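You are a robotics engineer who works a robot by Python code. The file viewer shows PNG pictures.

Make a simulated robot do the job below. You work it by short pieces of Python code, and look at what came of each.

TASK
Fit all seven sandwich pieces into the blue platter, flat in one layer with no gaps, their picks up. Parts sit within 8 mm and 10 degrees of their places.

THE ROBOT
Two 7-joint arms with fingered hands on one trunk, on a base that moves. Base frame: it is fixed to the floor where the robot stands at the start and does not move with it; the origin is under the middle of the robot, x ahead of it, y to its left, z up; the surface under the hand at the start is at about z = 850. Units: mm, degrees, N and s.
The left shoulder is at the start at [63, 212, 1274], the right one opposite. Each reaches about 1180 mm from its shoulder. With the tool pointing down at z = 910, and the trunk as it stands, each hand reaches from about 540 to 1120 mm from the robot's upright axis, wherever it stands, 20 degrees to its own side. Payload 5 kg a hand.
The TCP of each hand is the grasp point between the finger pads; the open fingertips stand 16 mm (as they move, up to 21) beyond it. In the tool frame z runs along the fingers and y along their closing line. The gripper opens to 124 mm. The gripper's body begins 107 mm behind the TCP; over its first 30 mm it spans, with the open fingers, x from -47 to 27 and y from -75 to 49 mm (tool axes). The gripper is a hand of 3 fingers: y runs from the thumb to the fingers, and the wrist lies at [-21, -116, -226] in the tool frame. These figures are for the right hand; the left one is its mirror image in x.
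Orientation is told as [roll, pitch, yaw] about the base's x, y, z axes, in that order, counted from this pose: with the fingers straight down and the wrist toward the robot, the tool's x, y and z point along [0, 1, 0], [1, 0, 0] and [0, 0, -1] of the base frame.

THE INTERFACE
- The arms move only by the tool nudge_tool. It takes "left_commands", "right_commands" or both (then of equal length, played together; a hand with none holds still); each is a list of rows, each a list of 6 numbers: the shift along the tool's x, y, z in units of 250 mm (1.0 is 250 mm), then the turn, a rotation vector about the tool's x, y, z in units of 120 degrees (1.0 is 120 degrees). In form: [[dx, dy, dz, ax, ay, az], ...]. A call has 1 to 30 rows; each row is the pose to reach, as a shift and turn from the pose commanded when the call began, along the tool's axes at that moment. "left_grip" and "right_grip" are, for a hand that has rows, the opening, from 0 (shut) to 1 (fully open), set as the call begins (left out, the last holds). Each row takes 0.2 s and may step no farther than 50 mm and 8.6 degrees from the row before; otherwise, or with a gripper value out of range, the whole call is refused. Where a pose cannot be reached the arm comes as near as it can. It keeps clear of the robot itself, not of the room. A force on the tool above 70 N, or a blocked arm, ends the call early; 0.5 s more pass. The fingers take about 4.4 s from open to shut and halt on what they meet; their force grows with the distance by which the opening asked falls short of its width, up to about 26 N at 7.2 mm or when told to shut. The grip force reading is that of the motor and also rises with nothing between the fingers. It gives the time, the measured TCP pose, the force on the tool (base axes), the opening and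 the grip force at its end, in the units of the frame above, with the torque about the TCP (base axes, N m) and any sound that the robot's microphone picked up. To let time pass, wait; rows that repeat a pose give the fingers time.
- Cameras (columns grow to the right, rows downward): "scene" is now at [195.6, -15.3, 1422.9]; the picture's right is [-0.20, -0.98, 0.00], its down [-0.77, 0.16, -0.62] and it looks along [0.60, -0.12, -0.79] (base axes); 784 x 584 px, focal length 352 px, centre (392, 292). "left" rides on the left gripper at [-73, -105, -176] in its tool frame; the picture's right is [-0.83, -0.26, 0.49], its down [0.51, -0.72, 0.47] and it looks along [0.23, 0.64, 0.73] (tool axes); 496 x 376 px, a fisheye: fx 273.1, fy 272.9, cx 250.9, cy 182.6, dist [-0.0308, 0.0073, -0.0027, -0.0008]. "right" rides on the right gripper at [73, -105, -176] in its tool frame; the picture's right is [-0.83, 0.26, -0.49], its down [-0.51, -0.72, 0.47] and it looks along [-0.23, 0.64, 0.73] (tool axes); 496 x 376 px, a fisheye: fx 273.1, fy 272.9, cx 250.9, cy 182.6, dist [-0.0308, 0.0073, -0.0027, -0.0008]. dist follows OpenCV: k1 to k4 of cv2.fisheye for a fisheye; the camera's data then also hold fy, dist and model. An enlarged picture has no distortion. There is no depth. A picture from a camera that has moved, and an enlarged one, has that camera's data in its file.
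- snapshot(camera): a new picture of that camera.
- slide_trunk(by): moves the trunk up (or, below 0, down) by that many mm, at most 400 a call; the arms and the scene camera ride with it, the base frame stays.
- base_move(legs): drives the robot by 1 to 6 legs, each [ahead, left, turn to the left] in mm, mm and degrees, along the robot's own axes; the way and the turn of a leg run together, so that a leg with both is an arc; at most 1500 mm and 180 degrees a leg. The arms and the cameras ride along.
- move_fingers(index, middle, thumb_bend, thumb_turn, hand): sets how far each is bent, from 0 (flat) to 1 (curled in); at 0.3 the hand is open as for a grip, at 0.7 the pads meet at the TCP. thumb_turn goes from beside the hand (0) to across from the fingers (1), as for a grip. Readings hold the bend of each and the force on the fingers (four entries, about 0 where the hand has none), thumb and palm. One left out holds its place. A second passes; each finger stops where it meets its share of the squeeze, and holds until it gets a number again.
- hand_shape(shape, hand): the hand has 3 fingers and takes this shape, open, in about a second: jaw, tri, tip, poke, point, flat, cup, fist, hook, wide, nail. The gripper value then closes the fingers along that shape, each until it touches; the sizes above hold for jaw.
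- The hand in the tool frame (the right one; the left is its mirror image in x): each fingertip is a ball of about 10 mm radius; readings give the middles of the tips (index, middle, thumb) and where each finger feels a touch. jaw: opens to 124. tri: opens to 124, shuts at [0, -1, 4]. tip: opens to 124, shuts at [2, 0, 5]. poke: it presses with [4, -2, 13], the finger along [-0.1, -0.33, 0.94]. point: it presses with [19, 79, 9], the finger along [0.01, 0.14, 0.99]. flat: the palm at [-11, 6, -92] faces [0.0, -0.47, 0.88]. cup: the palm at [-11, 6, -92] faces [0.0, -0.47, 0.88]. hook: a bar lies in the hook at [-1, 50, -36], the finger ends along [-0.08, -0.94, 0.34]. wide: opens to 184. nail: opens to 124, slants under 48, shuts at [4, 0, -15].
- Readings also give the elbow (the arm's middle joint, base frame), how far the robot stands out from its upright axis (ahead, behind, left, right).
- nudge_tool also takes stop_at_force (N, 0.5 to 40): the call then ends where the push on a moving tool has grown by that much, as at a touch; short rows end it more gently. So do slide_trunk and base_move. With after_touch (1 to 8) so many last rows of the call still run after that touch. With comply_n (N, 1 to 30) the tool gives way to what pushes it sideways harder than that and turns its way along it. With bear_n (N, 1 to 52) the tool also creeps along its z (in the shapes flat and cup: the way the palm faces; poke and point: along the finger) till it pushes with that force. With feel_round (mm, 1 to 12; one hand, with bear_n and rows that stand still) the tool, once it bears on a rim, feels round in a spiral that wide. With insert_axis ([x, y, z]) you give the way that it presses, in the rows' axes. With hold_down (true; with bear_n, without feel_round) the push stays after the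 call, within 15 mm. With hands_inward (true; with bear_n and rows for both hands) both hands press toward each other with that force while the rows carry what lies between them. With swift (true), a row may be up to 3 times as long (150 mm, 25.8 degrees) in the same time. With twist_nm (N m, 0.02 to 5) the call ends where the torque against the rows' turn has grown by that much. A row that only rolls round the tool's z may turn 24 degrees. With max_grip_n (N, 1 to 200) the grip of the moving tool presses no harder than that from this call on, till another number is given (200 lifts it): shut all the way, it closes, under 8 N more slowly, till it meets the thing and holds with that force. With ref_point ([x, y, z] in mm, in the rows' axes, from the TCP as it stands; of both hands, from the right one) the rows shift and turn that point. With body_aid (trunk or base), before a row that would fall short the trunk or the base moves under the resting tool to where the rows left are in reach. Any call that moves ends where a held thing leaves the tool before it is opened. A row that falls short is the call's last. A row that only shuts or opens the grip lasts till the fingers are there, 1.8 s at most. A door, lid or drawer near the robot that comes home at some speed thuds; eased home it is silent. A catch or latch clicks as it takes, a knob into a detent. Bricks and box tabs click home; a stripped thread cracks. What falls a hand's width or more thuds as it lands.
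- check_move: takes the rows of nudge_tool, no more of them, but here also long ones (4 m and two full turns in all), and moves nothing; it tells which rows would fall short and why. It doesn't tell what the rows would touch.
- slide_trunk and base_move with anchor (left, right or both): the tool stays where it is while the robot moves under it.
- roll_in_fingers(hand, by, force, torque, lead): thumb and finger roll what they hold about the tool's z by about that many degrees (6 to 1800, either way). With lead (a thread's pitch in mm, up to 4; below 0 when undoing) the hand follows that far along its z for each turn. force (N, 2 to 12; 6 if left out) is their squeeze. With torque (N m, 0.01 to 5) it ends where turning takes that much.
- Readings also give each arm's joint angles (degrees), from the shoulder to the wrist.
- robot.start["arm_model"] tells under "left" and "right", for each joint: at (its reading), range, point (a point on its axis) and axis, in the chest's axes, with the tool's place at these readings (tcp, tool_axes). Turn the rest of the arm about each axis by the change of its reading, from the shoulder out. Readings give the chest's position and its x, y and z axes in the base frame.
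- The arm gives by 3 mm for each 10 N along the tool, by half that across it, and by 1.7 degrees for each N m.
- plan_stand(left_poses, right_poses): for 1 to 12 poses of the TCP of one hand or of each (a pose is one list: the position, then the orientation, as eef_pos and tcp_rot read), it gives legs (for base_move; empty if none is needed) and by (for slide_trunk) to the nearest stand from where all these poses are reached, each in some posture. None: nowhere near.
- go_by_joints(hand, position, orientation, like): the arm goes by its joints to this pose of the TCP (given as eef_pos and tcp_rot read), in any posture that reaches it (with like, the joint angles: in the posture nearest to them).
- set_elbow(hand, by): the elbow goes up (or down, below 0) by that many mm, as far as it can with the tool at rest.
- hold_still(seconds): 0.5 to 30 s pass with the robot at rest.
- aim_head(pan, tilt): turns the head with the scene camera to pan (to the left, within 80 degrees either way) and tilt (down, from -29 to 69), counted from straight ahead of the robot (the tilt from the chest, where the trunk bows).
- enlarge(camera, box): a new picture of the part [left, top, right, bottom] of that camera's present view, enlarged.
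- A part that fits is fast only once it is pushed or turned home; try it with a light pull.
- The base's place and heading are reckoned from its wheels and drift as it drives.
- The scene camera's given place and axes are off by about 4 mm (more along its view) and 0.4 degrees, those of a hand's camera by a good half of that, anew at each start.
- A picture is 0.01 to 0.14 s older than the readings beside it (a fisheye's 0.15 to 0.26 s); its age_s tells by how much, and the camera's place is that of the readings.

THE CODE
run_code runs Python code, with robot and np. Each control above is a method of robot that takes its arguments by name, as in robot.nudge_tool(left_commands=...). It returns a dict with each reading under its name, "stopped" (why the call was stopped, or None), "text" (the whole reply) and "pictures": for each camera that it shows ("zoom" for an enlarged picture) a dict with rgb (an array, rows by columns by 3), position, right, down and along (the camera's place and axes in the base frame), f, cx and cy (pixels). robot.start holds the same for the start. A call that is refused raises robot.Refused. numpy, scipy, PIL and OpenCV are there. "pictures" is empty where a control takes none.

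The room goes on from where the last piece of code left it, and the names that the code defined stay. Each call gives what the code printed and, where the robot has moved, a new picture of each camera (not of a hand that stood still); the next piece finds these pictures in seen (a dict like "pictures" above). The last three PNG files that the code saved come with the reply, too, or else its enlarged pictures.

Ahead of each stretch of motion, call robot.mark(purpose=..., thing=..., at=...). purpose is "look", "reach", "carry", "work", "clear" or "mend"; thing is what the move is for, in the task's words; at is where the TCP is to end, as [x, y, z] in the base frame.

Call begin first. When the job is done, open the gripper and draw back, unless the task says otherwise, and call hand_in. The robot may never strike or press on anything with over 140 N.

Request:
begin()

```text
The code runs in /workdir/runs/start0.
t: 0.0
left_eef_pos: [598.5, 68.5, 976.9]
left_tcp_rot: [0.0, 0.1, 0.0]
left_wrist_force: [0.8, -1.0, -0.3]
left_torque: [-0.04, 0.02, -0.01]
left_grip_width: 123.6
left_grasp_force: 0.1
left_shape: jaw
left_bend: [0.3, 0.3, 0.3, 0.97]
left_finger forces: [0.1, 0.0, 0.0, 0.0, 0.0, 0.0]
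left_fingertips: [[-9.8, 71.1, 2.9], [16.3, 70.4, 5.1], [0.2, -71.3, 2.7]]
left_joint angles: [51.7, 17.2, -29.6, 132.0, 10.9, -114.8, 37.2]
left_elbow: [303.4, 336.4, 877.9]
right_eef_pos: [625.9, -432.7, 1122.1]
right_tcp_rot: [0.0, -0.1, 0.0]
right_wrist_force: [-0.7, -0.1, 0.3]
right_torque: [0.03, 0.06, -0.01]
right_grip_width: 123.7
right_grasp_force: 0.1
right_shape: jaw
right_bend: [0.3, 0.3, 0.3, 0.97]
right_finger forces: [0.0, 0.0, 0.0, 0.0, 0.0, 0.0]
right_fingertips: [[8.5, 70.9, 3.8], [-16.7, 71.5, 5.3], [-0.4, -71.9, 1.5]]
right_joint angles: [55.7, 74.5, -13.5, 121.3, -113.3, 82.5, -146.0]
right_elbow: [163.2, -671.0, 1175.1]
trunk travel left (down, up): [-465.0, 98.0]
robot x, y, heading: [1.9, 1.0, 0.2]
stands out: [723.0, 260.0, 421.0, 762.0]
chest position: [44.9, 0.3, 1282.5]
chest axes: [[0.9131, 0.0, -0.4077], [0.0, 1.0, 0.0], [0.4077, 0.0, 0.9131]]
head pan, tilt: [-11.6, 52.0]
at 0 s; pictures: scene, right, left
```

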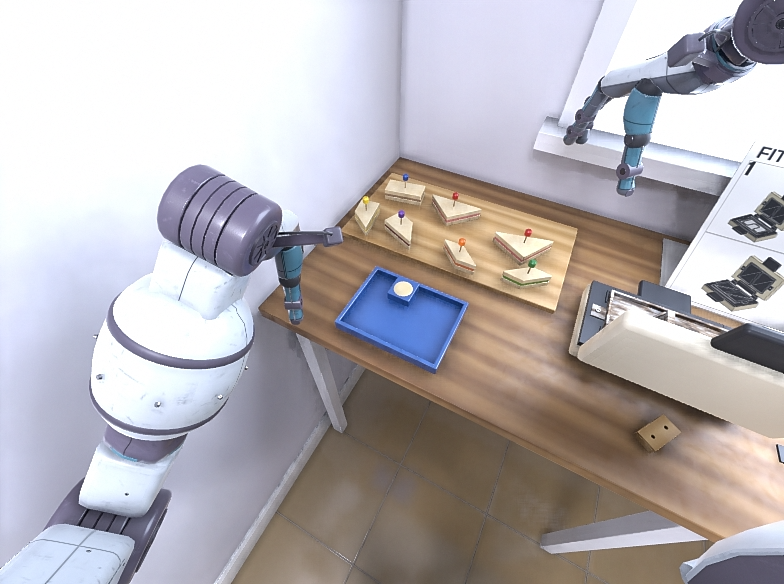

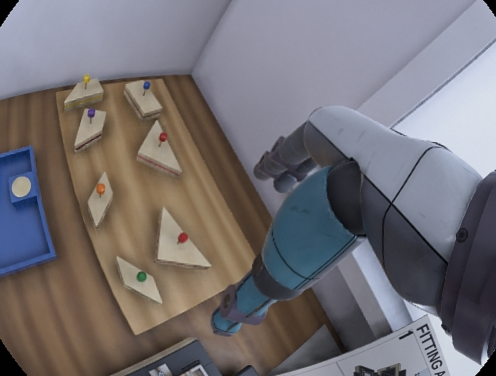

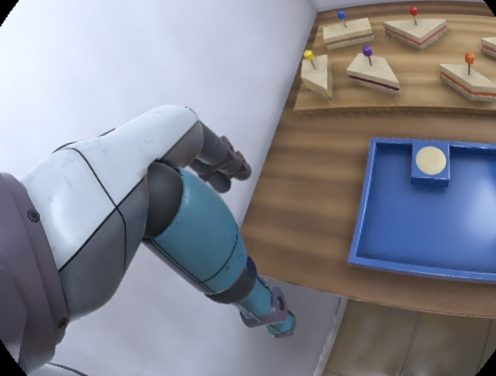

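```python
import numpy as np, cv2
from PIL import Image
print(robot.start.keys())
print(robot.start['arm_model'])
S0=robot.start['pictures']
for k,v in S0.items():
    print(k,{a:(b if a!='rgb' else b.shape) for a,b in v.items()})
z1=robot.enlarge(camera='scene',box=[340,160,470,260])
z2=robot.enlarge(camera='scene',box=[435,205,565,305])
z3=robot.enlarge(camera='scene',box=[325,260,480,380])
for z in (z1,z2,z3):
    print(z['text']); print({a:(b if a!='rgb' else b.shape) for a,b in z['pictures']['zoom'].items()})
```

```text
dict_keys(['stopped', 'text', 't', 'left_eef_pos', 'left_tcp_rot', 'left_wrist_force', 'left_torque', 'left_grip_width', 'left_grasp_force', 'left_shape', 'left_bend', 'left_finger forces', 'left_fingertips', 'left_joint angles', 'left_elbow', 'right_eef_pos', 'right_tcp_rot', 'right_wrist_force', 'right_torque', 'right_grip_width', 'right_grasp_force', 'right_shape', 'right_bend', 'right_finger forces', 'right_fingertips', 'right_joint angles', 'right_elbow', 'trunk travel left (down, up)', 'robot x, y, heading', 'stands out', 'chest position', 'chest axes', 'head pan, tilt', 'pictures', 'arm_model'])
{'left': {'at': [51.72, 17.16, -29.65, 131.98, 10.95, -114.77, 37.17], 'range': [[-66.0, 170.0], [-23.0, 147.0], [-147.0, 147.0], [2.0, 144.0], [-164.0, 164.0], [-115.0, 115.0], [-172.0, 172.0]], 'point': [[20.0, 127.9, 0.0], [20.0, 211.7, 0.0], [127.6, 254.1, -84.9], [402.3, 335.9, -261.9], [435.7, 254.9, -145.4], [430.7, 90.1, 105.6], [478.9, 90.1, 79.0]], 'axis': [[0.0, -1.0, 0.0], [0.6194, 0.0, 0.785], [-0.7501, -0.295, 0.5919], [-0.1051, -0.8304, -0.5472], [0.0164, 0.5487, -0.8359], [-0.292, -0.7969, -0.5288], [-0.8752, -0.0003, 0.4838]], 'slides': [False, False, False, False, False, False, False], 'tcp': [628.4, 68.9, -53.0], 'tool_axes': [[-0.0003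, 1.0, 0.0001], [0.9131, 0.0003, 0.4078], [0.4078, 0.0002, -0.9131]]}, 'right': {'at': [55.7, 74.45, -13.55, 121.3, -113.3, 82.46, -146.01], 'range': [[-66.0, 170.0], [-23.0, 147.0], [-147.0, 147.0], [2.0, 144.0], [-164.0, 164.0], [-115.0, 115.0], [-172.0, 172.0]], 'point': [[20.0, -128.0, 0.0], [20.0, -211.7, 0.0], [51.8, -350.0, -21.7], [152.3, -670.4, -48.0], [245.2, -620.5, 52.7], [399.1, -454.1, 249.7], [447.2, -454.1, 223.1]], 'axis': [[0.0, -1.0, 0.0], [-0.5636, 0.0, -0.8261], [0.2214, -0.9634, -0.1511], [-0.6417, -0.2606, 0.7213], [0.5124, 0.5541, 0.656], [-0.2704, 0.8292, -0.4892], [0.8752, 0.0, -0.4837]], 'slides': [False, False, False, False, False, False, False], 'tcp': [596.8, -432.7, 91.0], 'tool_axes': [[0.0, 1.0, 0.0001], [0.913, 0.0, 0.4079], [0.4079, 0.0, -0.913]]}}
scene {'position': array([ 195.6,  -15.3, 1422.9]), 'right': array([-0.2007, -0.9797,  0.    ]), 'down': array([-0.7718,  0.1581, -0.6159]), 'along': array([ 0.6034, -0.1236, -0.7878]), 'f': 351.7, 'cx': 392.0, 'cy': 292.0, 'age_s': 0.089, 'rgb': (584, 784, 3)}
right {'position': array([ 521.2, -359.2, 1296.8]), 'right': array([ 0.2626, -0.8296,  0.4928]), 'down': array([-0.7212, -0.5082, -0.471 ]), 'along': array([ 0.6411, -0.2317, -0.7317]), 'f': 273.1, 'cx': 250.9, 'cy': 182.6, 'fy': 272.9, 'dist': array([-0.0308,  0.0073, -0.0027, -0.0008]), 'model': 'fisheye', 'age_s': 0.213, 'rgb': (376, 496, 3)}
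left {'position': array([ 492.6,   -5.6, 1153.6]), 'right': array([-0.2613, -0.8311, -0.4909]), 'down': array([-0.7221,  0.5058, -0.472 ]), 'along': array([ 0.6406,  0.2311, -0.7323]), 'f': 273.1, 'cx': 250.9, 'cy': 182.6, 'fy': 272.9, 'dist': array([-0.0308,  0.0073, -0.0027, -0.0008]), 'model': 'fisheye', 'age_s': 0.251, 'rgb': (376, 496, 3)}
5.84 times; it has an f, cx and cy of its own
{'position': array([ 195.6,  -15.3, 1422.9]), 'right': array([-0.2007, -0.9797,  0.    ]), 'down': array([-0.7718,  0.1581, -0.6159]), 'along': array([ 0.6034, -0.1236, -0.7878]), 'f': 2053.9, 'cx': 316.1, 'cy': 770.9, 'age_s': 0.089, 'rgb': (584, 784, 3)}
5.84 times; it has an f, cx and cy of its own
{'position': array([ 195.6,  -15.3, 1422.9]), 'right': array([-0.2007, -0.9797,  0.    ]), 'down': array([-0.7718,  0.1581, -0.6159]), 'along': array([ 0.6034, -0.1236, -0.7878]), 'f': 2053.9, 'cx': -238.7, 'cy': 508.1, 'age_s': 0.089, 'rgb': (584, 784, 3)}
4.87 times; it has an f, cx and cy of its own
{'position': array([ 195.6,  -15.3, 1422.9]), 'right': array([-0.2007, -0.9797,  0.    ]), 'down': array([-0.7718,  0.1581, -0.6159]), 'along': array([ 0.6034, -0.1236, -0.7878]), 'f': 1711.6, 'cx': 340.9, 'cy': 155.7, 'age_s': 0.089, 'rgb': (584, 784, 3)}
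at 0 s; pictures: 002_zoom.png, 003_zoom.png, 004_zoom.png
```

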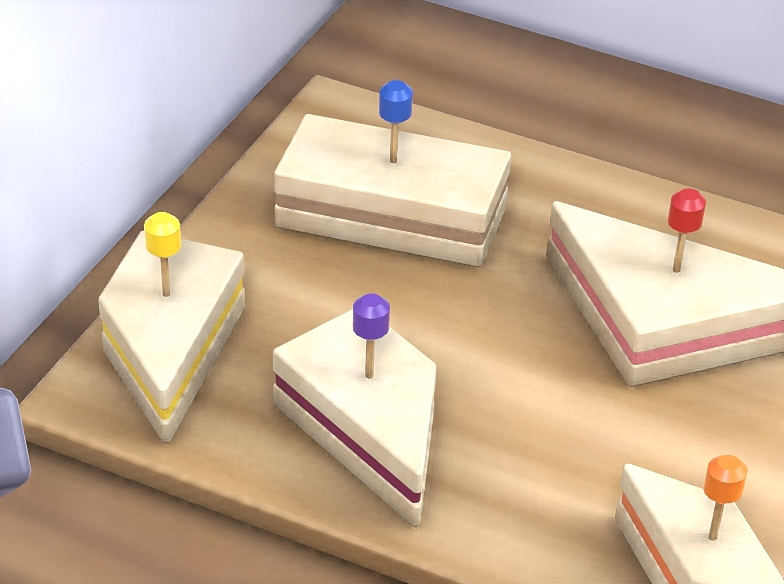

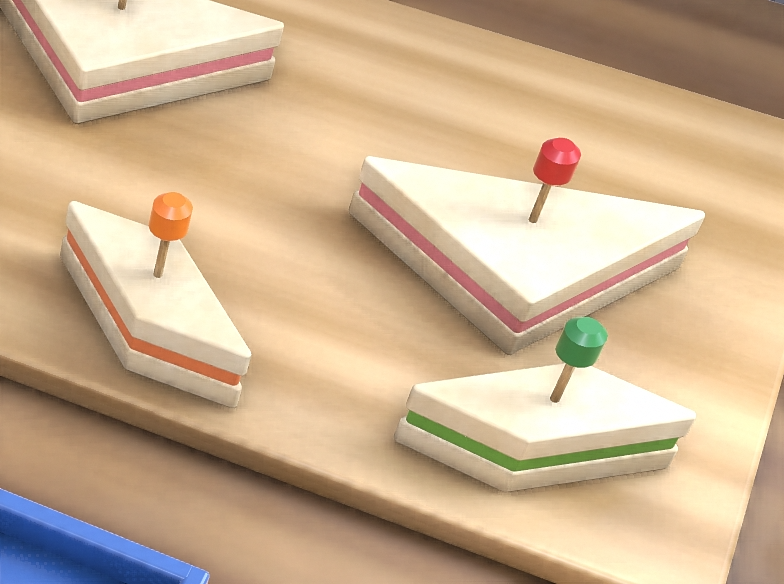

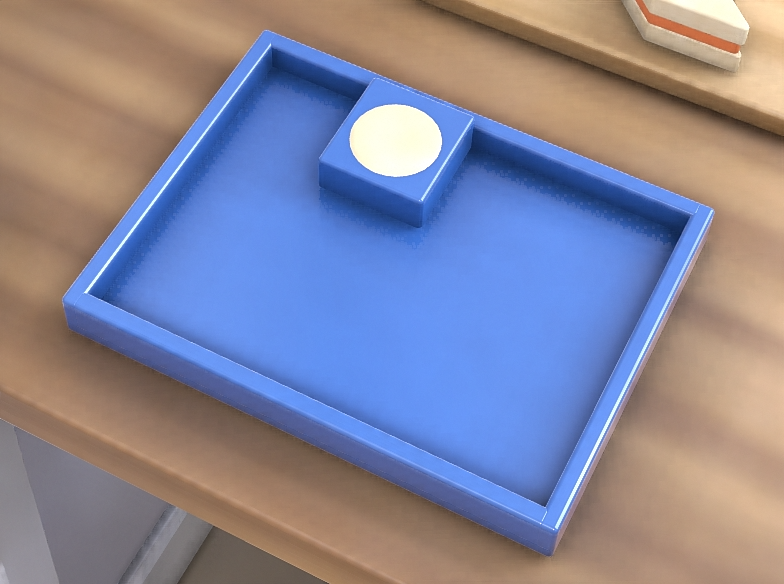

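```python
Z={}
Z['s1']=z1['pictures']['zoom'];Z['s2']=z2['pictures']['zoom'];Z['s3']=z3['pictures']['zoom']
def zoom(name,cam,box):
    r=robot.enlarge(camera=cam,box=box); Z[name]=r['pictures']['zoom']; print(name,r['text'],{a:(b if a!='rgb' else b.shape) for a,b in Z[name].items()}); return Z[name]
zoom('r1','right',[50,65,200,185]);zoom('r2','right',[70,165,230,315]);zoom('l1','left',[290,0,496,115]);
```

```text
r1 2.17 times; it has an f, cx and cy of its own {'position': array([ 521.2, -359.2, 1296.8]), 'right': array([ 0.2626, -0.8296,  0.4928]), 'down': array([-0.7212, -0.5082, -0.471 ]), 'along': array([ 0.6411, -0.2317, -0.7317]), 'f': 593.7, 'cx': 607.8, 'cy': 422.6, 'age_s': 0.213, 'rgb': (496, 496, 3)}
r2 2.22 times; it has an f, cx and cy of its own {'position': array([ 521.2, -359.2, 1296.8]), 'right': array([ 0.2626, -0.8296,  0.4928]), 'down': array([-0.7212, -0.5082, -0.471 ]), 'along': array([ 0.6411, -0.2317, -0.7317]), 'f': 606.5, 'cx': 542.5, 'cy': 72.5, 'age_s': 0.213, 'rgb': (496, 496, 3)}
l1 0.91 times; it has an f, cx and cy of its own {'position': array([ 492.6,   -5.6, 1153.6]), 'right': array([-0.2613, -0.8311, -0.4909]), 'down': array([-0.7221,  0.5058, -0.472 ]), 'along': array([ 0.6406,  0.2311, -0.7323]), 'f': 248.4, 'cx': -36.9, 'cy': 532.5, 'age_s': 0.251, 'rgb': (496, 496, 3)}
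at 0 s; pictures: 005_zoom.png, 006_zoom.png, 007_zoom.png
```

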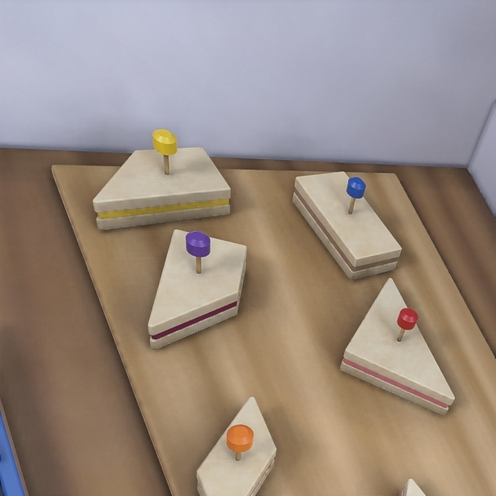

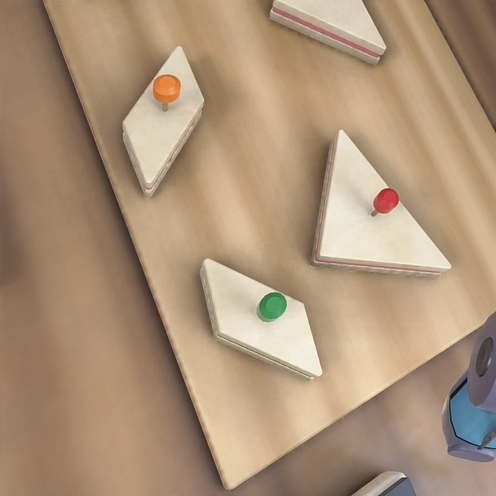

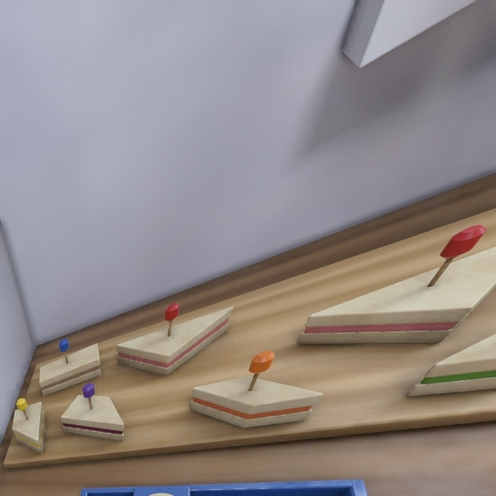

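```python
def ray(c,uv):
    u,v=uv
    if c.get('model')=='fisheye':
        K=np.array([[c['f'],0,c['cx']],[0,c['fy'],c['cy']],[0,0,1]])
        p=cv2.fisheye.undistortPoints(np.array([[[u,v]]],float),K,np.array(c['dist'],float))[0,0]
    else: p=[(u-c['cx'])/c['f'],(v-c['cy'])/c['f']]
    d=p[0]*np.array(c['right'])+p[1]*np.array(c['down'])+np.array(c['along'])
    return np.array(c['position'],float),d/np.linalg.norm(d)
def onz(c,uv,z):
    o,d=ray(c,uv); return o+d*(z-o[2])/d[2]
def proj(c,P):
    P=np.atleast_2d(np.array(P,float))-c['position']
    q=np.stack([P@c['right'],P@c['down'],P@c['along']],1)
    if c.get('model')=='fisheye':
        r=np.hypot(q[:,0],q[:,1]); th=np.arctan2(r,q[:,2]); k=c['dist']
        td=th*(1+k[0]*th**2+k[1]*th**4+k[2]*th**6+k[3]*th**8)
        s=td/np.maximum(r,1e-9)
        return np.stack([c['cx']+c['f']*q[:,0]*s,c['cy']+c['fy']*q[:,1]*s],1)
    return np.stack([c['cx']+c['f']*q[:,0]/q[:,2],c['cy']+c['f']*q[:,1]/q[:,2]],1)
def tri(obs):
    A=np.zeros((3,3));b=np.zeros(3);R=[]
    for c,uv in obs:
        if isinstance(c,str): c=Z[c]
        o,d=ray(c,uv);M=np.eye(3)-np.outer(d,d);A+=M;b+=M@o;R.append((o,M))
    P=np.linalg.solve(A,b)
    return P,[round(float(np.linalg.norm(M@(P-o))),1) for o,M in R]
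np.set_printoptions(precision=1,suppress=True)
T={'yb':[('s1',(166,295)),('r1',(167,173)),('l1',(28,420))],
'yh':[('s1',(163,234)),('r1',(165,142)),('l1',(21,404))],
'bb':[('s1',(393,162)),('r1',(351,213)),('l1',(67,363))],
'bh':[('s1',(395,101)),('r1',(355,187)),('l1',(64,345))],
'pb':[('s1',(369,377)),('r1',(199,272)),('l1',(91,409))],
'ph':[('s1',(371,316)),('r1',(198,244)),('l1',(89,390))],
'r1b':[('s1',(677,271)),('r1',(400,341)),('l1',(169,336))],
'r1h':[('s1',(687,210)),('r1',(407,319)),('l1',(172,312))],
'ob':[('s2',(159,276)),('r2',(165,110)),('l1',(250,390))],
'oh':[('s2',(171,216)),('r2',(167,88)),('l1',(262,362))],
'r2b':[('s2',(533,221)),('r2',(373,215)),('l1',(431,286))],
'r2h':[('s2',(557,161)),('r2',(386,200)),('l1',(463,241))],
'gb':[('s2',(555,401)),('r2',(267,317))],
'gh':[('s2',(582,342)),('r2',(272,306))],
'r2 corner':[('s2',(527,306)),('r2',(314,261))],
'r2 corner2':[('s2',(705,213)),('r2',(451,267))],
'r2 corner3':[('s2',(366,157)),('r2',(341,129)),('l1',(308,317))],
'board':[('s1',(316,75)),('r1',(396,173))],
}
for k,v in T.items(): print(k,*tri(v), tri(v[:2])[0])
zoom('l2','left',[340,125,496,290]);zoom('r3','right',[0,135,100,285]);zoom('l3','left',[295,5,410,110]);
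```

```text
yb [856.7 -90.6 891. ] [3.2, 2.0, 2.2] [860.  -88.5 887.3]
yh [857.  -90.5 921. ] [3.1, 0.9, 2.2] [859.3 -89.1 917.5]
bb [ 925.9 -199.8  891.2] [3.8, 1.9, 2.2] [ 930.6 -198.9  886.2]
bh [ 923.  -199.1  922.7] [3.3, 1.7, 1.9] [ 927.4 -198.3  918.3]
pb [ 793.4 -160.   890.8] [3.6, 1.9, 2.3] [ 796.6 -158.5  886.1]
ph [ 792.5 -160.2  921. ] [3.4, 1.7, 2.2] [ 795.8 -158.6  916.6]
r1b [ 832.1 -297.2  890.5] [3.9, 2.3, 2.1] [ 837.1 -297.2  884.3]
r1h [ 830.3 -296.1  921.4] [3.3, 2.2, 1.7] [ 834.7 -296.2  916.4]
ob [ 683.8 -263.3  890.2] [3.7, 2.2, 2.4] [ 686.4 -262.8  884.7]
oh [ 683.6 -263.1  920.1] [3.6, 2.6, 2.2] [ 686.8 -262.6  914.6]
r2b [ 683.5 -408.8  889.9] [3.8, 2.8, 2.3] [ 688.3 -410.9  881.3]
r2h [ 683.8 -408.3  920.1] [4.2, 3.0, 2.4] [ 688.8 -410.7  911.5]
gb [ 604.4 -381.9  878.8] [1.5, 1.5] [ 604.4 -381.9  878.8]
gh [ 603.4 -380.1  911.3] [2.1, 2.1] [ 603.4 -380.1  911.3]
r2 corner [ 644.5 -389.4  883.3] [0.4, 0.4] [ 644.5 -389.4  883.3]
r2 corner2 [ 681.3 -478.2  878.9] [2.0, 2.0] [ 681.3 -478.2  878.9]
r2 corner3 [ 729.5 -361.1  889. ] [3.6, 2.7, 1.9] [ 733.4 -362.   882.8]
board [1044.6 -188.3  857.2] [2.4, 2.4] [1044.6 -188.3  857.2]
l2 1.64 times; it has an f, cx and cy of its own {'position': array([ 492.6,   -5.6, 1153.6]), 'right': array([-0.3, -0.8, -0.5]), 'down': array([-0.7,  0.5, -0.5]), 'along': array([ 0.6,  0.2, -0.7]), 'f': 446.9, 'cx': -152.5, 'cy': 176.4, 'age_s': 0.251, 'rgb': (496, 496, 3)}
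r3 2.05 times; it has an f, cx and cy of its own {'position': array([ 521.2, -359.2, 1296.8]), 'right': array([ 0.3, -0.8,  0.5]), 'down': array([-0.7, -0.5, -0.5]), 'along': array([ 0.6, -0.2, -0.7]), 'f': 560.4, 'cx': 846.8, 'cy': 149.2, 'age_s': 0.213, 'rgb': (496, 496, 3)}
l3 2.75 times; it has an f, cx and cy of its own {'position': array([ 492.6,   -5.6, 1153.6]), 'right': array([-0.3, -0.8, -0.5]), 'down': array([-0.7,  0.5, -0.5]), 'along': array([ 0.6,  0.2, -0.7]), 'f': 751.0, 'cx': -126.1, 'cy': 698.7, 'age_s': 0.251, 'rgb': (496, 496, 3)}
at 0 s; pictures: 008_zoom.png, 009_zoom.png, 010_zoom.png
```

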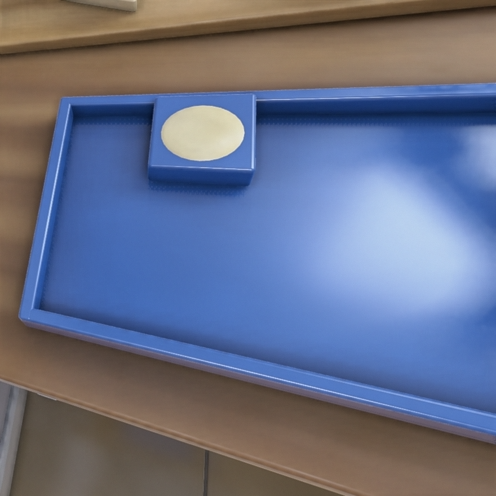

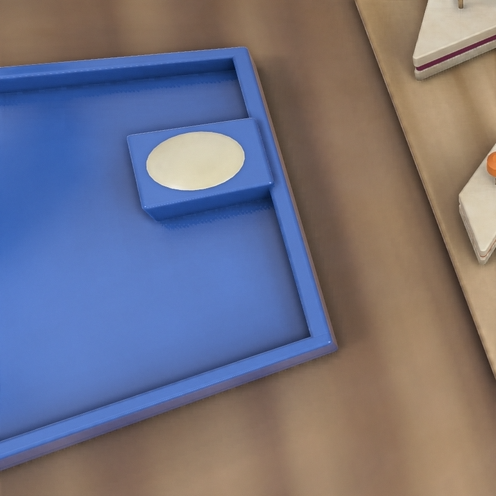

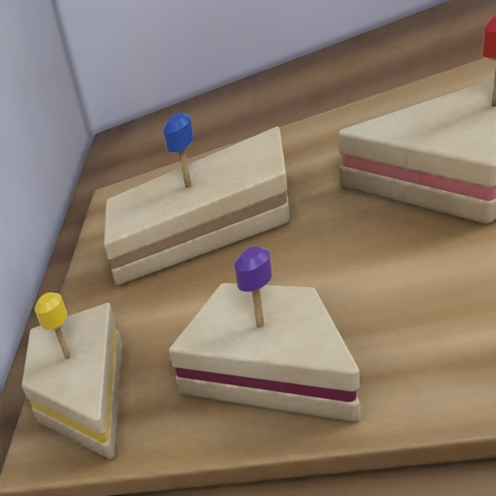

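```python
zoom('s4','scene',[415,175,505,245])
def rect(c,z,x0,x1,y0,y1,s=2):
    xs=np.arange(x1,x0,-1/s); ys=np.arange(y1,y0,-1/s)
    X,Y=np.meshgrid(xs,ys,indexing='ij')
    uv=proj(c,np.stack([X.ravel(),Y.ravel(),np.full(X.size,z)],1)).reshape(X.shape+(2,)).astype(np.float32)
    return cv2.remap(np.ascontiguousarray(c['rgb']).astype(np.uint8),uv[...,0],uv[...,1],cv2.INTER_CUBIC)
PC={'yellow':('s1',[(99,299),(164,394),(244,254),(144,231)]),
'blue':('s1',[(275,175),(486,213),(512,152),(306,114)]),
'purple':('s1',[(273,351),(421,476),(437,366),(369,303)]),
'orange':('s2',[(71,200),(132,319),(251,357),(190,238)]),
'red2':('s2',[(365,155),(527,307),(707,212)]),
'green':('s2',[(413,385),(523,445),(698,414),(596,361)]),
}
def info(P):
    P=np.array(P)[:,:2];n=len(P)
    L=[np.linalg.norm(P[(i+1)%n]-P[i]) for i in range(n)]
    A=[np.degrees(np.arccos(np.dot(P[(i+1)%n]-P[i],P[i-1]-P[i])/L[i]/L[i-1])) for i in range(n)]
    ar=0.5*np.sum(P[:,0]*np.roll(P[:,1],-1)-P[:,1]*np.roll(P[:,0],-1))
    return np.array(L),np.array(A),round(ar)
for k,(c,p) in PC.items():
    P=[onz(Z[c],q,888) for q in p]; print(k,np.array(P)[:,:2].round(1).tolist(),info(P))
for k,(c,p) in {'yellow':('r1',[(93,203),(231,190),(203,148),(134,150)]),'purple':('r1',[(148,326),(239,293),(247,246),(175,229)]),'red1':('r1',[(343,353),(455,399),(390,278)]),'green':('r2',[(205,258),(220,331),(323,377),(303,303)]),'orange':('r2',[(179,45),(123,124),(148,184),(204,99)])}.items():
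    P=[onz(Z[c],q,888) for q in p]; print(k,np.array(P)[:,:2].round(1).tolist(),info(P))
print(tri([('s3',(266,30)),('l2',(62,97)),('r3',(246,47))]))
print(tri([('s3',(319,158)),('l2',(149,167)),('r3',(127,135))]))
print(tri([('s3',(421,201)),('l2',(253,170)),('r3',(142,208))]))
print(tri([('s3',(421,227)),('l2',(249,185)),('r3',(157,220))]))
P=[onz(Z['s3'],q,870) for q in [(272,43),(88,293),(547,508),(697,214)]];print(np.array(P),info(P))
P=[onz(Z['s3'],q,874) for q in [(374,79),(319,158),(421,201),(474,117)]];print(np.array(P),info(P))
a=np.maximum(rect(Z['s1'],888,440,1060,-560,40,1.5),rect(Z['s2'],888,440,1060,-560,40,1.5))
b=rect(Z['s3'],870,440,1060,-560,40,1.5)
a=np.where(a.sum(2,keepdims=True)>0,a,b)
Image.fromarray(a).save('top.png'); Image.fromarray(Z['s4']['rgb']).save('s4.png')
```

```text
s4 8.34 times; it has an f, cx and cy of its own {'position': array([ 195.6,  -15.3, 1422.9]), 'right': array([-0.2, -1. ,  0. ]), 'down': array([-0.8,  0.2, -0.6]), 'along': array([ 0.6, -0.1, -0.8]), 'f': 2934.2, 'cx': -175.3, 'cy': 976.1, 'age_s': 0.089, 'rgb': (584, 784, 3)}
yellow [[859.3, -62.0], [798.0, -78.8], [875.8, -124.3], [899.0, -86.3]] (array([63.6, 90.2, 44.6, 46.6]), array([133.2,  45.7,  91.1,  90.1]), 3090)
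blue [[925.7, -146.9], [882.2, -228.7], [921.1, -250.4], [966.3, -168.6]] (array([92.7, 44.6, 93.4, 46.1]), array([89.9, 91.1, 89.8, 89.2]), 4216)
purple [[814.2, -124.7], [734.0, -165.5], [792.6, -185.8], [835.1, -168.0]] (array([89.9, 62. , 46. , 48.1]), array([ 88.8,  46.1, 138.1,  87. ]), 3116)
orange [[725.5, -242.2], [662.6, -245.8], [636.7, -281.0], [697.4, -279.3]] (array([63. , 43.7, 60.6, 46.6]), array([ 49.6, 129.4,  52.2, 128.8]), 2165)
red2 [[726.7, -359.5], [639.8, -386.1], [671.8, -472.5]] (array([ 90.9,  92.1, 125.7]), array([47. , 86.7, 46.2]), 4181)
green [[613.0, -331.5], [580.1, -357.4], [581.0, -422.1], [610.7, -398.7]] (array([41.9, 64.7, 37.8, 67.2]), array([ 49.8, 127.4,  52.6, 130.2]), 2047)
yellow [[803.5, -78.7], [881.1, -124.4], [903.9, -85.5], [864.3, -60.6]] (array([90. , 45.1, 46.8, 63.4]), array([ 47.1,  89.9,  91.7, 131.3]), 3144)
purple [[740.1, -164.6], [799.0, -186.7], [840.5, -164.9], [819.9, -124.2]] (array([62.9, 46.9, 45.6, 89.4]), array([ 47.4, 131.7,  90.8,  90.1]), 3140)
red1 [[798.8, -268.9], [814.3, -358.2], [890.4, -258.6]] (array([ 90.6, 125.4,  92.2]), array([86.6, 47.2, 46.2]), 4170)
green [[618.7, -332.7], [587.6, -361.7], [586.8, -425.7], [618.6, -395.2]] (array([42.5, 64.1, 44.1, 62.5]), array([ 46.9, 133.7,  45.4, 134. ]), 1975)
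orange [[731.1, -241.9], [667.5, -249.3], [642.4, -282.2], [705.5, -276.0]] (array([64. , 41.3, 63.3, 42.7]), array([ 46.3, 134.1,  47. , 132.6]), 1946)
(array([698.9, -86.3, 868.2]), [3.2, 2.5, 1.6])
(array([620.6, -94.3, 872.1]), [2.4, 2.1, 1.8])
(array([ 591.1, -130.3,  872.6]), [2.8, 2.4, 1.5])
(array([ 591.1, -130.9,  854.7]), [2.9, 2.4, 1.9])
[[ 685.6  -85.3  870. ]
 [ 572.8    7.   870. ]
 [ 449.7 -141.7  870. ]
 [ 561.6 -235.5  870. ]] (array([145.8, 193. , 146. , 194.8]), array([89.7, 90.3, 90.4, 89.6]), 28289)
[[ 653.5 -123.3  874. ]
 [ 616.6  -92.5  874. ]
 [ 587.1 -128.1  874. ]
 [ 624.9 -159.5  874. ]] (array([48.1, 46.3, 49.1, 46.1]), array([91.7, 89.6, 90.2, 88.5]), 2244)
at 0 s; pictures: top.png, s4.png
```

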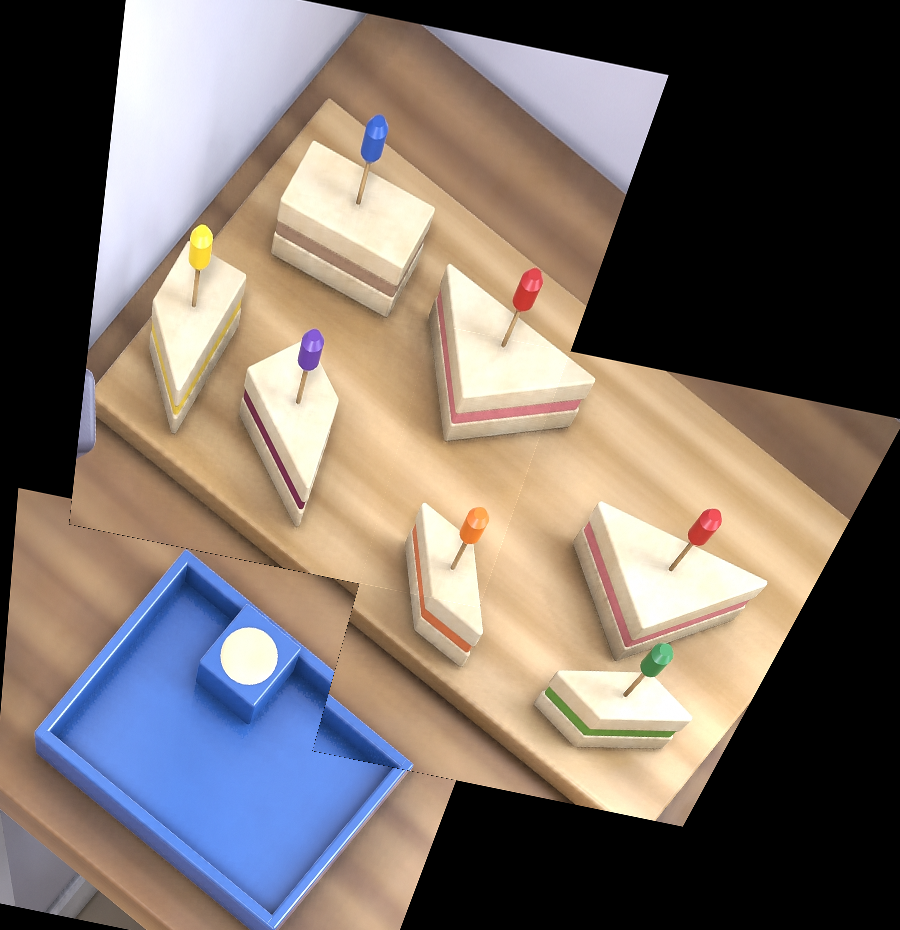

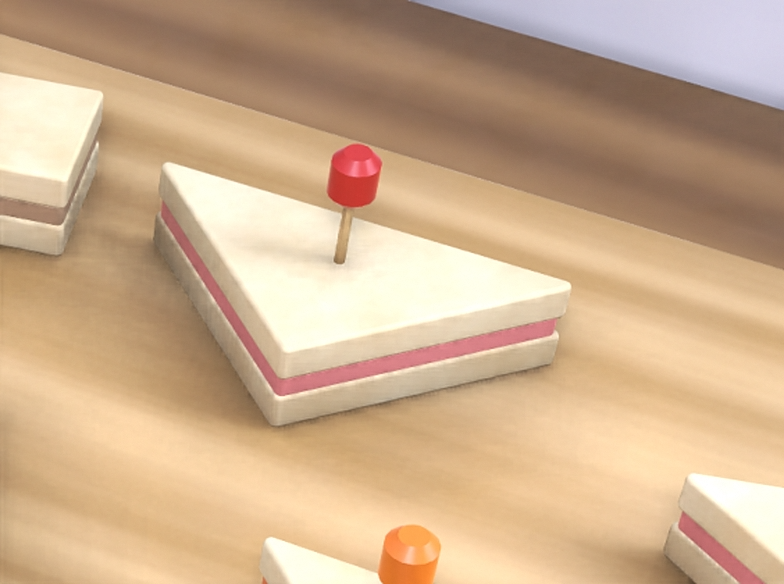

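```python
from matplotlib.path import Path as MP
SH={'yellow':[(1,1),(0,0),(2,0),(2,1)],'purple':[(0,0),(2,0),(1,1),(0,1)],'orange':[(0,0),(1,1),(1,2),(0,1)],'green':[(0,0),(1,0),(2,1),(1,1)],
'blue':[(0,0),(2,0),(2,1),(0,1)],'red1':[(0,0),(2,0),(0,2)],'red2':[(0,0),(2,0),(0,2)]}
```

```text
Traceback (most recent call last):
  File "code5", line 1, in <module>
    from matplotlib.path import Path as MP
ModuleNotFoundError: No module named 'matplotlib'
at 0 s; pictures: none, as the robot has not moved
```

```python
SH={'yellow':[(1,1),(0,0),(2,0),(2,1)],'purple':[(0,0),(2,0),(1,1),(0,1)],'orange':[(0,0),(1,1),(1,2),(0,1)],'green':[(0,0),(1,0),(2,1),(1,1)],
'blue':[(0,0),(2,0),(2,1),(0,1)],'red1':[(0,0),(2,0),(0,2)],'red2':[(0,0),(2,0),(0,2)]}
def R2(a):
    a=np.radians(a);return np.array([[np.cos(a),-np.sin(a)],[np.sin(a),np.cos(a)]])
cells=[(i+a,j+b) for i in range(4) for j in range(3) if (i,j)!=(1,2) for a,b in [(.5,.2),(.8,.5),(.5,.8),(.2,.5)]]
def cen(P):
    P=np.array(P,float);Q=np.roll(P,-1,0);cr=P[:,0]*Q[:,1]-P[:,1]*Q[:,0];return ((P+Q)*cr[:,None]).sum(0)/(3*cr.sum())
PL={}
for k,p in SH.items():
    PL[k]=[];n=round(cv2.contourArea(np.array(p,np.float32))*4)
    for r in ((0,90) if k=='blue' else (0,90,180,270)):
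        for i in range(5):
            for j in range(4):
                q=np.round(np.array(p)@R2(r).T)+[i,j]
                s=frozenset(m for m,c in enumerate(cells) if cv2.pointPolygonTest(q.astype(np.float32),c,False)>0)
                if len(s)==n: PL[k].append((s,r,q))
sols=[]
def rec(used,rem,cur):
    if not rem: sols.append(dict(cur));return
    m=min(set(range(44))-used)
    for k in rem:
        for s,r,q in PL[k]:
            if m in s and not s&used: rec(used|s,[x for x in rem if x!=k],cur+[(k,(r,q))])
rec(frozenset(),list(SH),[])
W0={k:np.array([onz(Z[c],q,888)[:2] for q in p]) for k,(c,p) in PC.items()}
W0['red2']=np.roll(W0['red2'],-1,0)
W0['red1']=np.array([onz(Z['s4'],q,888)[:2] for q in [(284,354),(573,285),(163,162)]])
def fit2(A,B):
    A=np.array(A,float);B=np.array(B,float);a=A-A.mean(0);b=B-B.mean(0)
    th=np.degrees(np.arctan2((a[:,0]*b[:,1]-a[:,1]*b[:,0]).sum(),(a*b).sum()))
    t=B.mean(0)-R2(th)@A.mean(0);return t,th,np.abs(A@R2(th).T+t-B).max()
P0={}
for k in SH:
    t,th,e=fit2((np.array(SH[k])-cen(SH[k]))*45.5,W0[k]);P0[k]=np.array([*t,th]);print(k,t,round(th,1),round(e,1))
wrap=lambda a:(a+180)%360-180
pth=np.degrees(np.arctan2(-.770,-.638));print(pth,len(sols))
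for i,s in enumerate(sols):
    print(i,{k:(round(wrap(s[k][0]+pth-P0[k][2])),s[k][1].astype(int).tolist()) for k in SH})
```

```text
yellow [855.7 -89.4] -30.6 0.7
purple [ 791.7 -159.3] -154.4 1.3
orange [ 680.5 -262.1] 139.4 3.1
green [ 596.2 -377.4] -137.5 4.5
blue [ 923.8 -198.7] -118.5 1.0
red1 [ 828.4 -294.5] -83.2 1.3
red2 [ 679.4 -406. ] -71.1 1.8
-129.64417495714483 8
0 {'yellow': (-9, [[0, 2], [1, 1], [1, 3], [0, 3]]), 'purple': (25, [[2, 0], [4, 0], [3, 1], [2, 1]]), 'orange': (-179, [[3, 1], [2, 2], [1, 2], [2, 1]]), 'green': (98, [[2, 0], [2, 1], [1, 2], [1, 1]]), 'blue': (-11, [[2, 2], [4, 2], [4, 3], [2, 3]]), 'red1': (-46, [[0, 0], [2, 0], [0, 2]]), 'red2': (121, [[4, 2], [2, 2], [4, 0]])}
1 {'yellow': (-9, [[0, 2], [1, 1], [1, 3], [0, 3]]), 'purple': (25, [[2, 0], [4, 0], [3, 1], [2, 1]]), 'orange': (1, [[1, 2], [2, 1], [3, 1], [2, 2]]), 'green': (98, [[2, 0], [2, 1], [1, 2], [1, 1]]), 'blue': (-11, [[2, 2], [4, 2], [4, 3], [2, 3]]), 'red1': (-46, [[0, 0], [2, 0], [0, 2]]), 'red2': (121, [[4, 2], [2, 2], [4, 0]])}
2 {'yellow': (-9, [[0, 2], [1, 1], [1, 3], [0, 3]]), 'purple': (25, [[2, 0], [4, 0], [3, 1], [2, 1]]), 'orange': (-179, [[3, 1], [2, 2], [1, 2], [2, 1]]), 'green': (-82, [[1, 2], [1, 1], [2, 0], [2, 1]]), 'blue': (-11, [[2, 2], [4, 2], [4, 3], [2, 3]]), 'red1': (-46, [[0, 0], [2, 0], [0, 2]]), 'red2': (121, [[4, 2], [2, 2], [4, 0]])}
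3 {'yellow': (-9, [[0, 2], [1, 1], [1, 3], [0, 3]]), 'purple': (25, [[2, 0], [4, 0], [3, 1], [2, 1]]), 'orange': (1, [[1, 2], [2, 1], [3, 1], [2, 2]]), 'green': (-82, [[1, 2], [1, 1], [2, 0], [2, 1]]), 'blue': (-11, [[2, 2], [4, 2], [4, 3], [2, 3]]), 'red1': (-46, [[0, 0], [2, 0], [0, 2]]), 'red2': (121, [[4, 2], [2, 2], [4, 0]])}
4 {'yellow': (-9, [[0, 2], [1, 1], [1, 3], [0, 3]]), 'purple': (25, [[2, 0], [4, 0], [3, 1], [2, 1]]), 'orange': (-179, [[3, 1], [2, 2], [1, 2], [2, 1]]), 'green': (98, [[2, 0], [2, 1], [1, 2], [1, 1]]), 'blue': (-11, [[2, 2], [4, 2], [4, 3], [2, 3]]), 'red1': (134, [[4, 2], [2, 2], [4, 0]]), 'red2': (-59, [[0, 0], [2, 0], [0, 2]])}
5 {'yellow': (-9, [[0, 2], [1, 1], [1, 3], [0, 3]]), 'purple': (25, [[2, 0], [4, 0], [3, 1], [2, 1]]), 'orange': (1, [[1, 2], [2, 1], [3, 1], [2, 2]]), 'green': (98, [[2, 0], [2, 1], [1, 2], [1, 1]]), 'blue': (-11, [[2, 2], [4, 2], [4, 3], [2, 3]]), 'red1': (134, [[4, 2], [2, 2], [4, 0]]), 'red2': (-59, [[0, 0], [2, 0], [0, 2]])}
6 {'yellow': (-9, [[0, 2], [1, 1], [1, 3], [0, 3]]), 'purple': (25, [[2, 0], [4, 0], [3, 1], [2, 1]]), 'orange': (-179, [[3, 1], [2, 2], [1, 2], [2, 1]]), 'green': (-82, [[1, 2], [1, 1], [2, 0], [2, 1]]), 'blue': (-11, [[2, 2], [4, 2], [4, 3], [2, 3]]), 'red1': (134, [[4, 2], [2, 2], [4, 0]]), 'red2': (-59, [[0, 0], [2, 0], [0, 2]])}
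7 {'yellow': (-9, [[0, 2], [1, 1], [1, 3], [0, 3]]), 'purple': (25, [[2, 0], [4, 0], [3, 1], [2, 1]]), 'orange': (1, [[1, 2], [2, 1], [3, 1], [2, 2]]), 'green': (-82, [[1, 2], [1, 1], [2, 0], [2, 1]]), 'blue': (-11, [[2, 2], [4, 2], [4, 3], [2, 3]]), 'red1': (134, [[4, 2], [2, 2], [4, 0]]), 'red2': (-59, [[0, 0], [2, 0], [0, 2]])}
at 0 s; pictures: none, as the robot has not moved
```

```python
def zoom(name,cam,box):
    r=robot.enlarge(camera=cam,box=[int(round(b)) for b in box]); Z[name]=r['pictures']['zoom']; Z[name]['cam']=cam; return Z[name]
zoom('a','right',[112,250,168,306]);zoom('b','right',[245,125,320,200]);zoom('c','right',[200,265,280,345]);
sc=S0['scene']
for n,uv,z in [('tableFL',(260,309),850),('tableBL',(401,157),850),('tableFR',(700,522),850),('tableB',(662,233),850),('grill',(570,352),850),('grill',(590,282),870)]:
    print(n,onz(sc,uv,z))
```

```text
tableFL [645.1 161.1 850. ]
tableBL [1125.  -232.8  850. ]
tableFR [ 158.5 -437.9  850. ]
tableB [ 680.  -770.5  850. ]
grill [ 433.1 -395.4  850. ]
grill [ 563.4 -503.1  870. ]
at 0 s; pictures: 012_zoom.png, 013_zoom.png, 014_zoom.png
```

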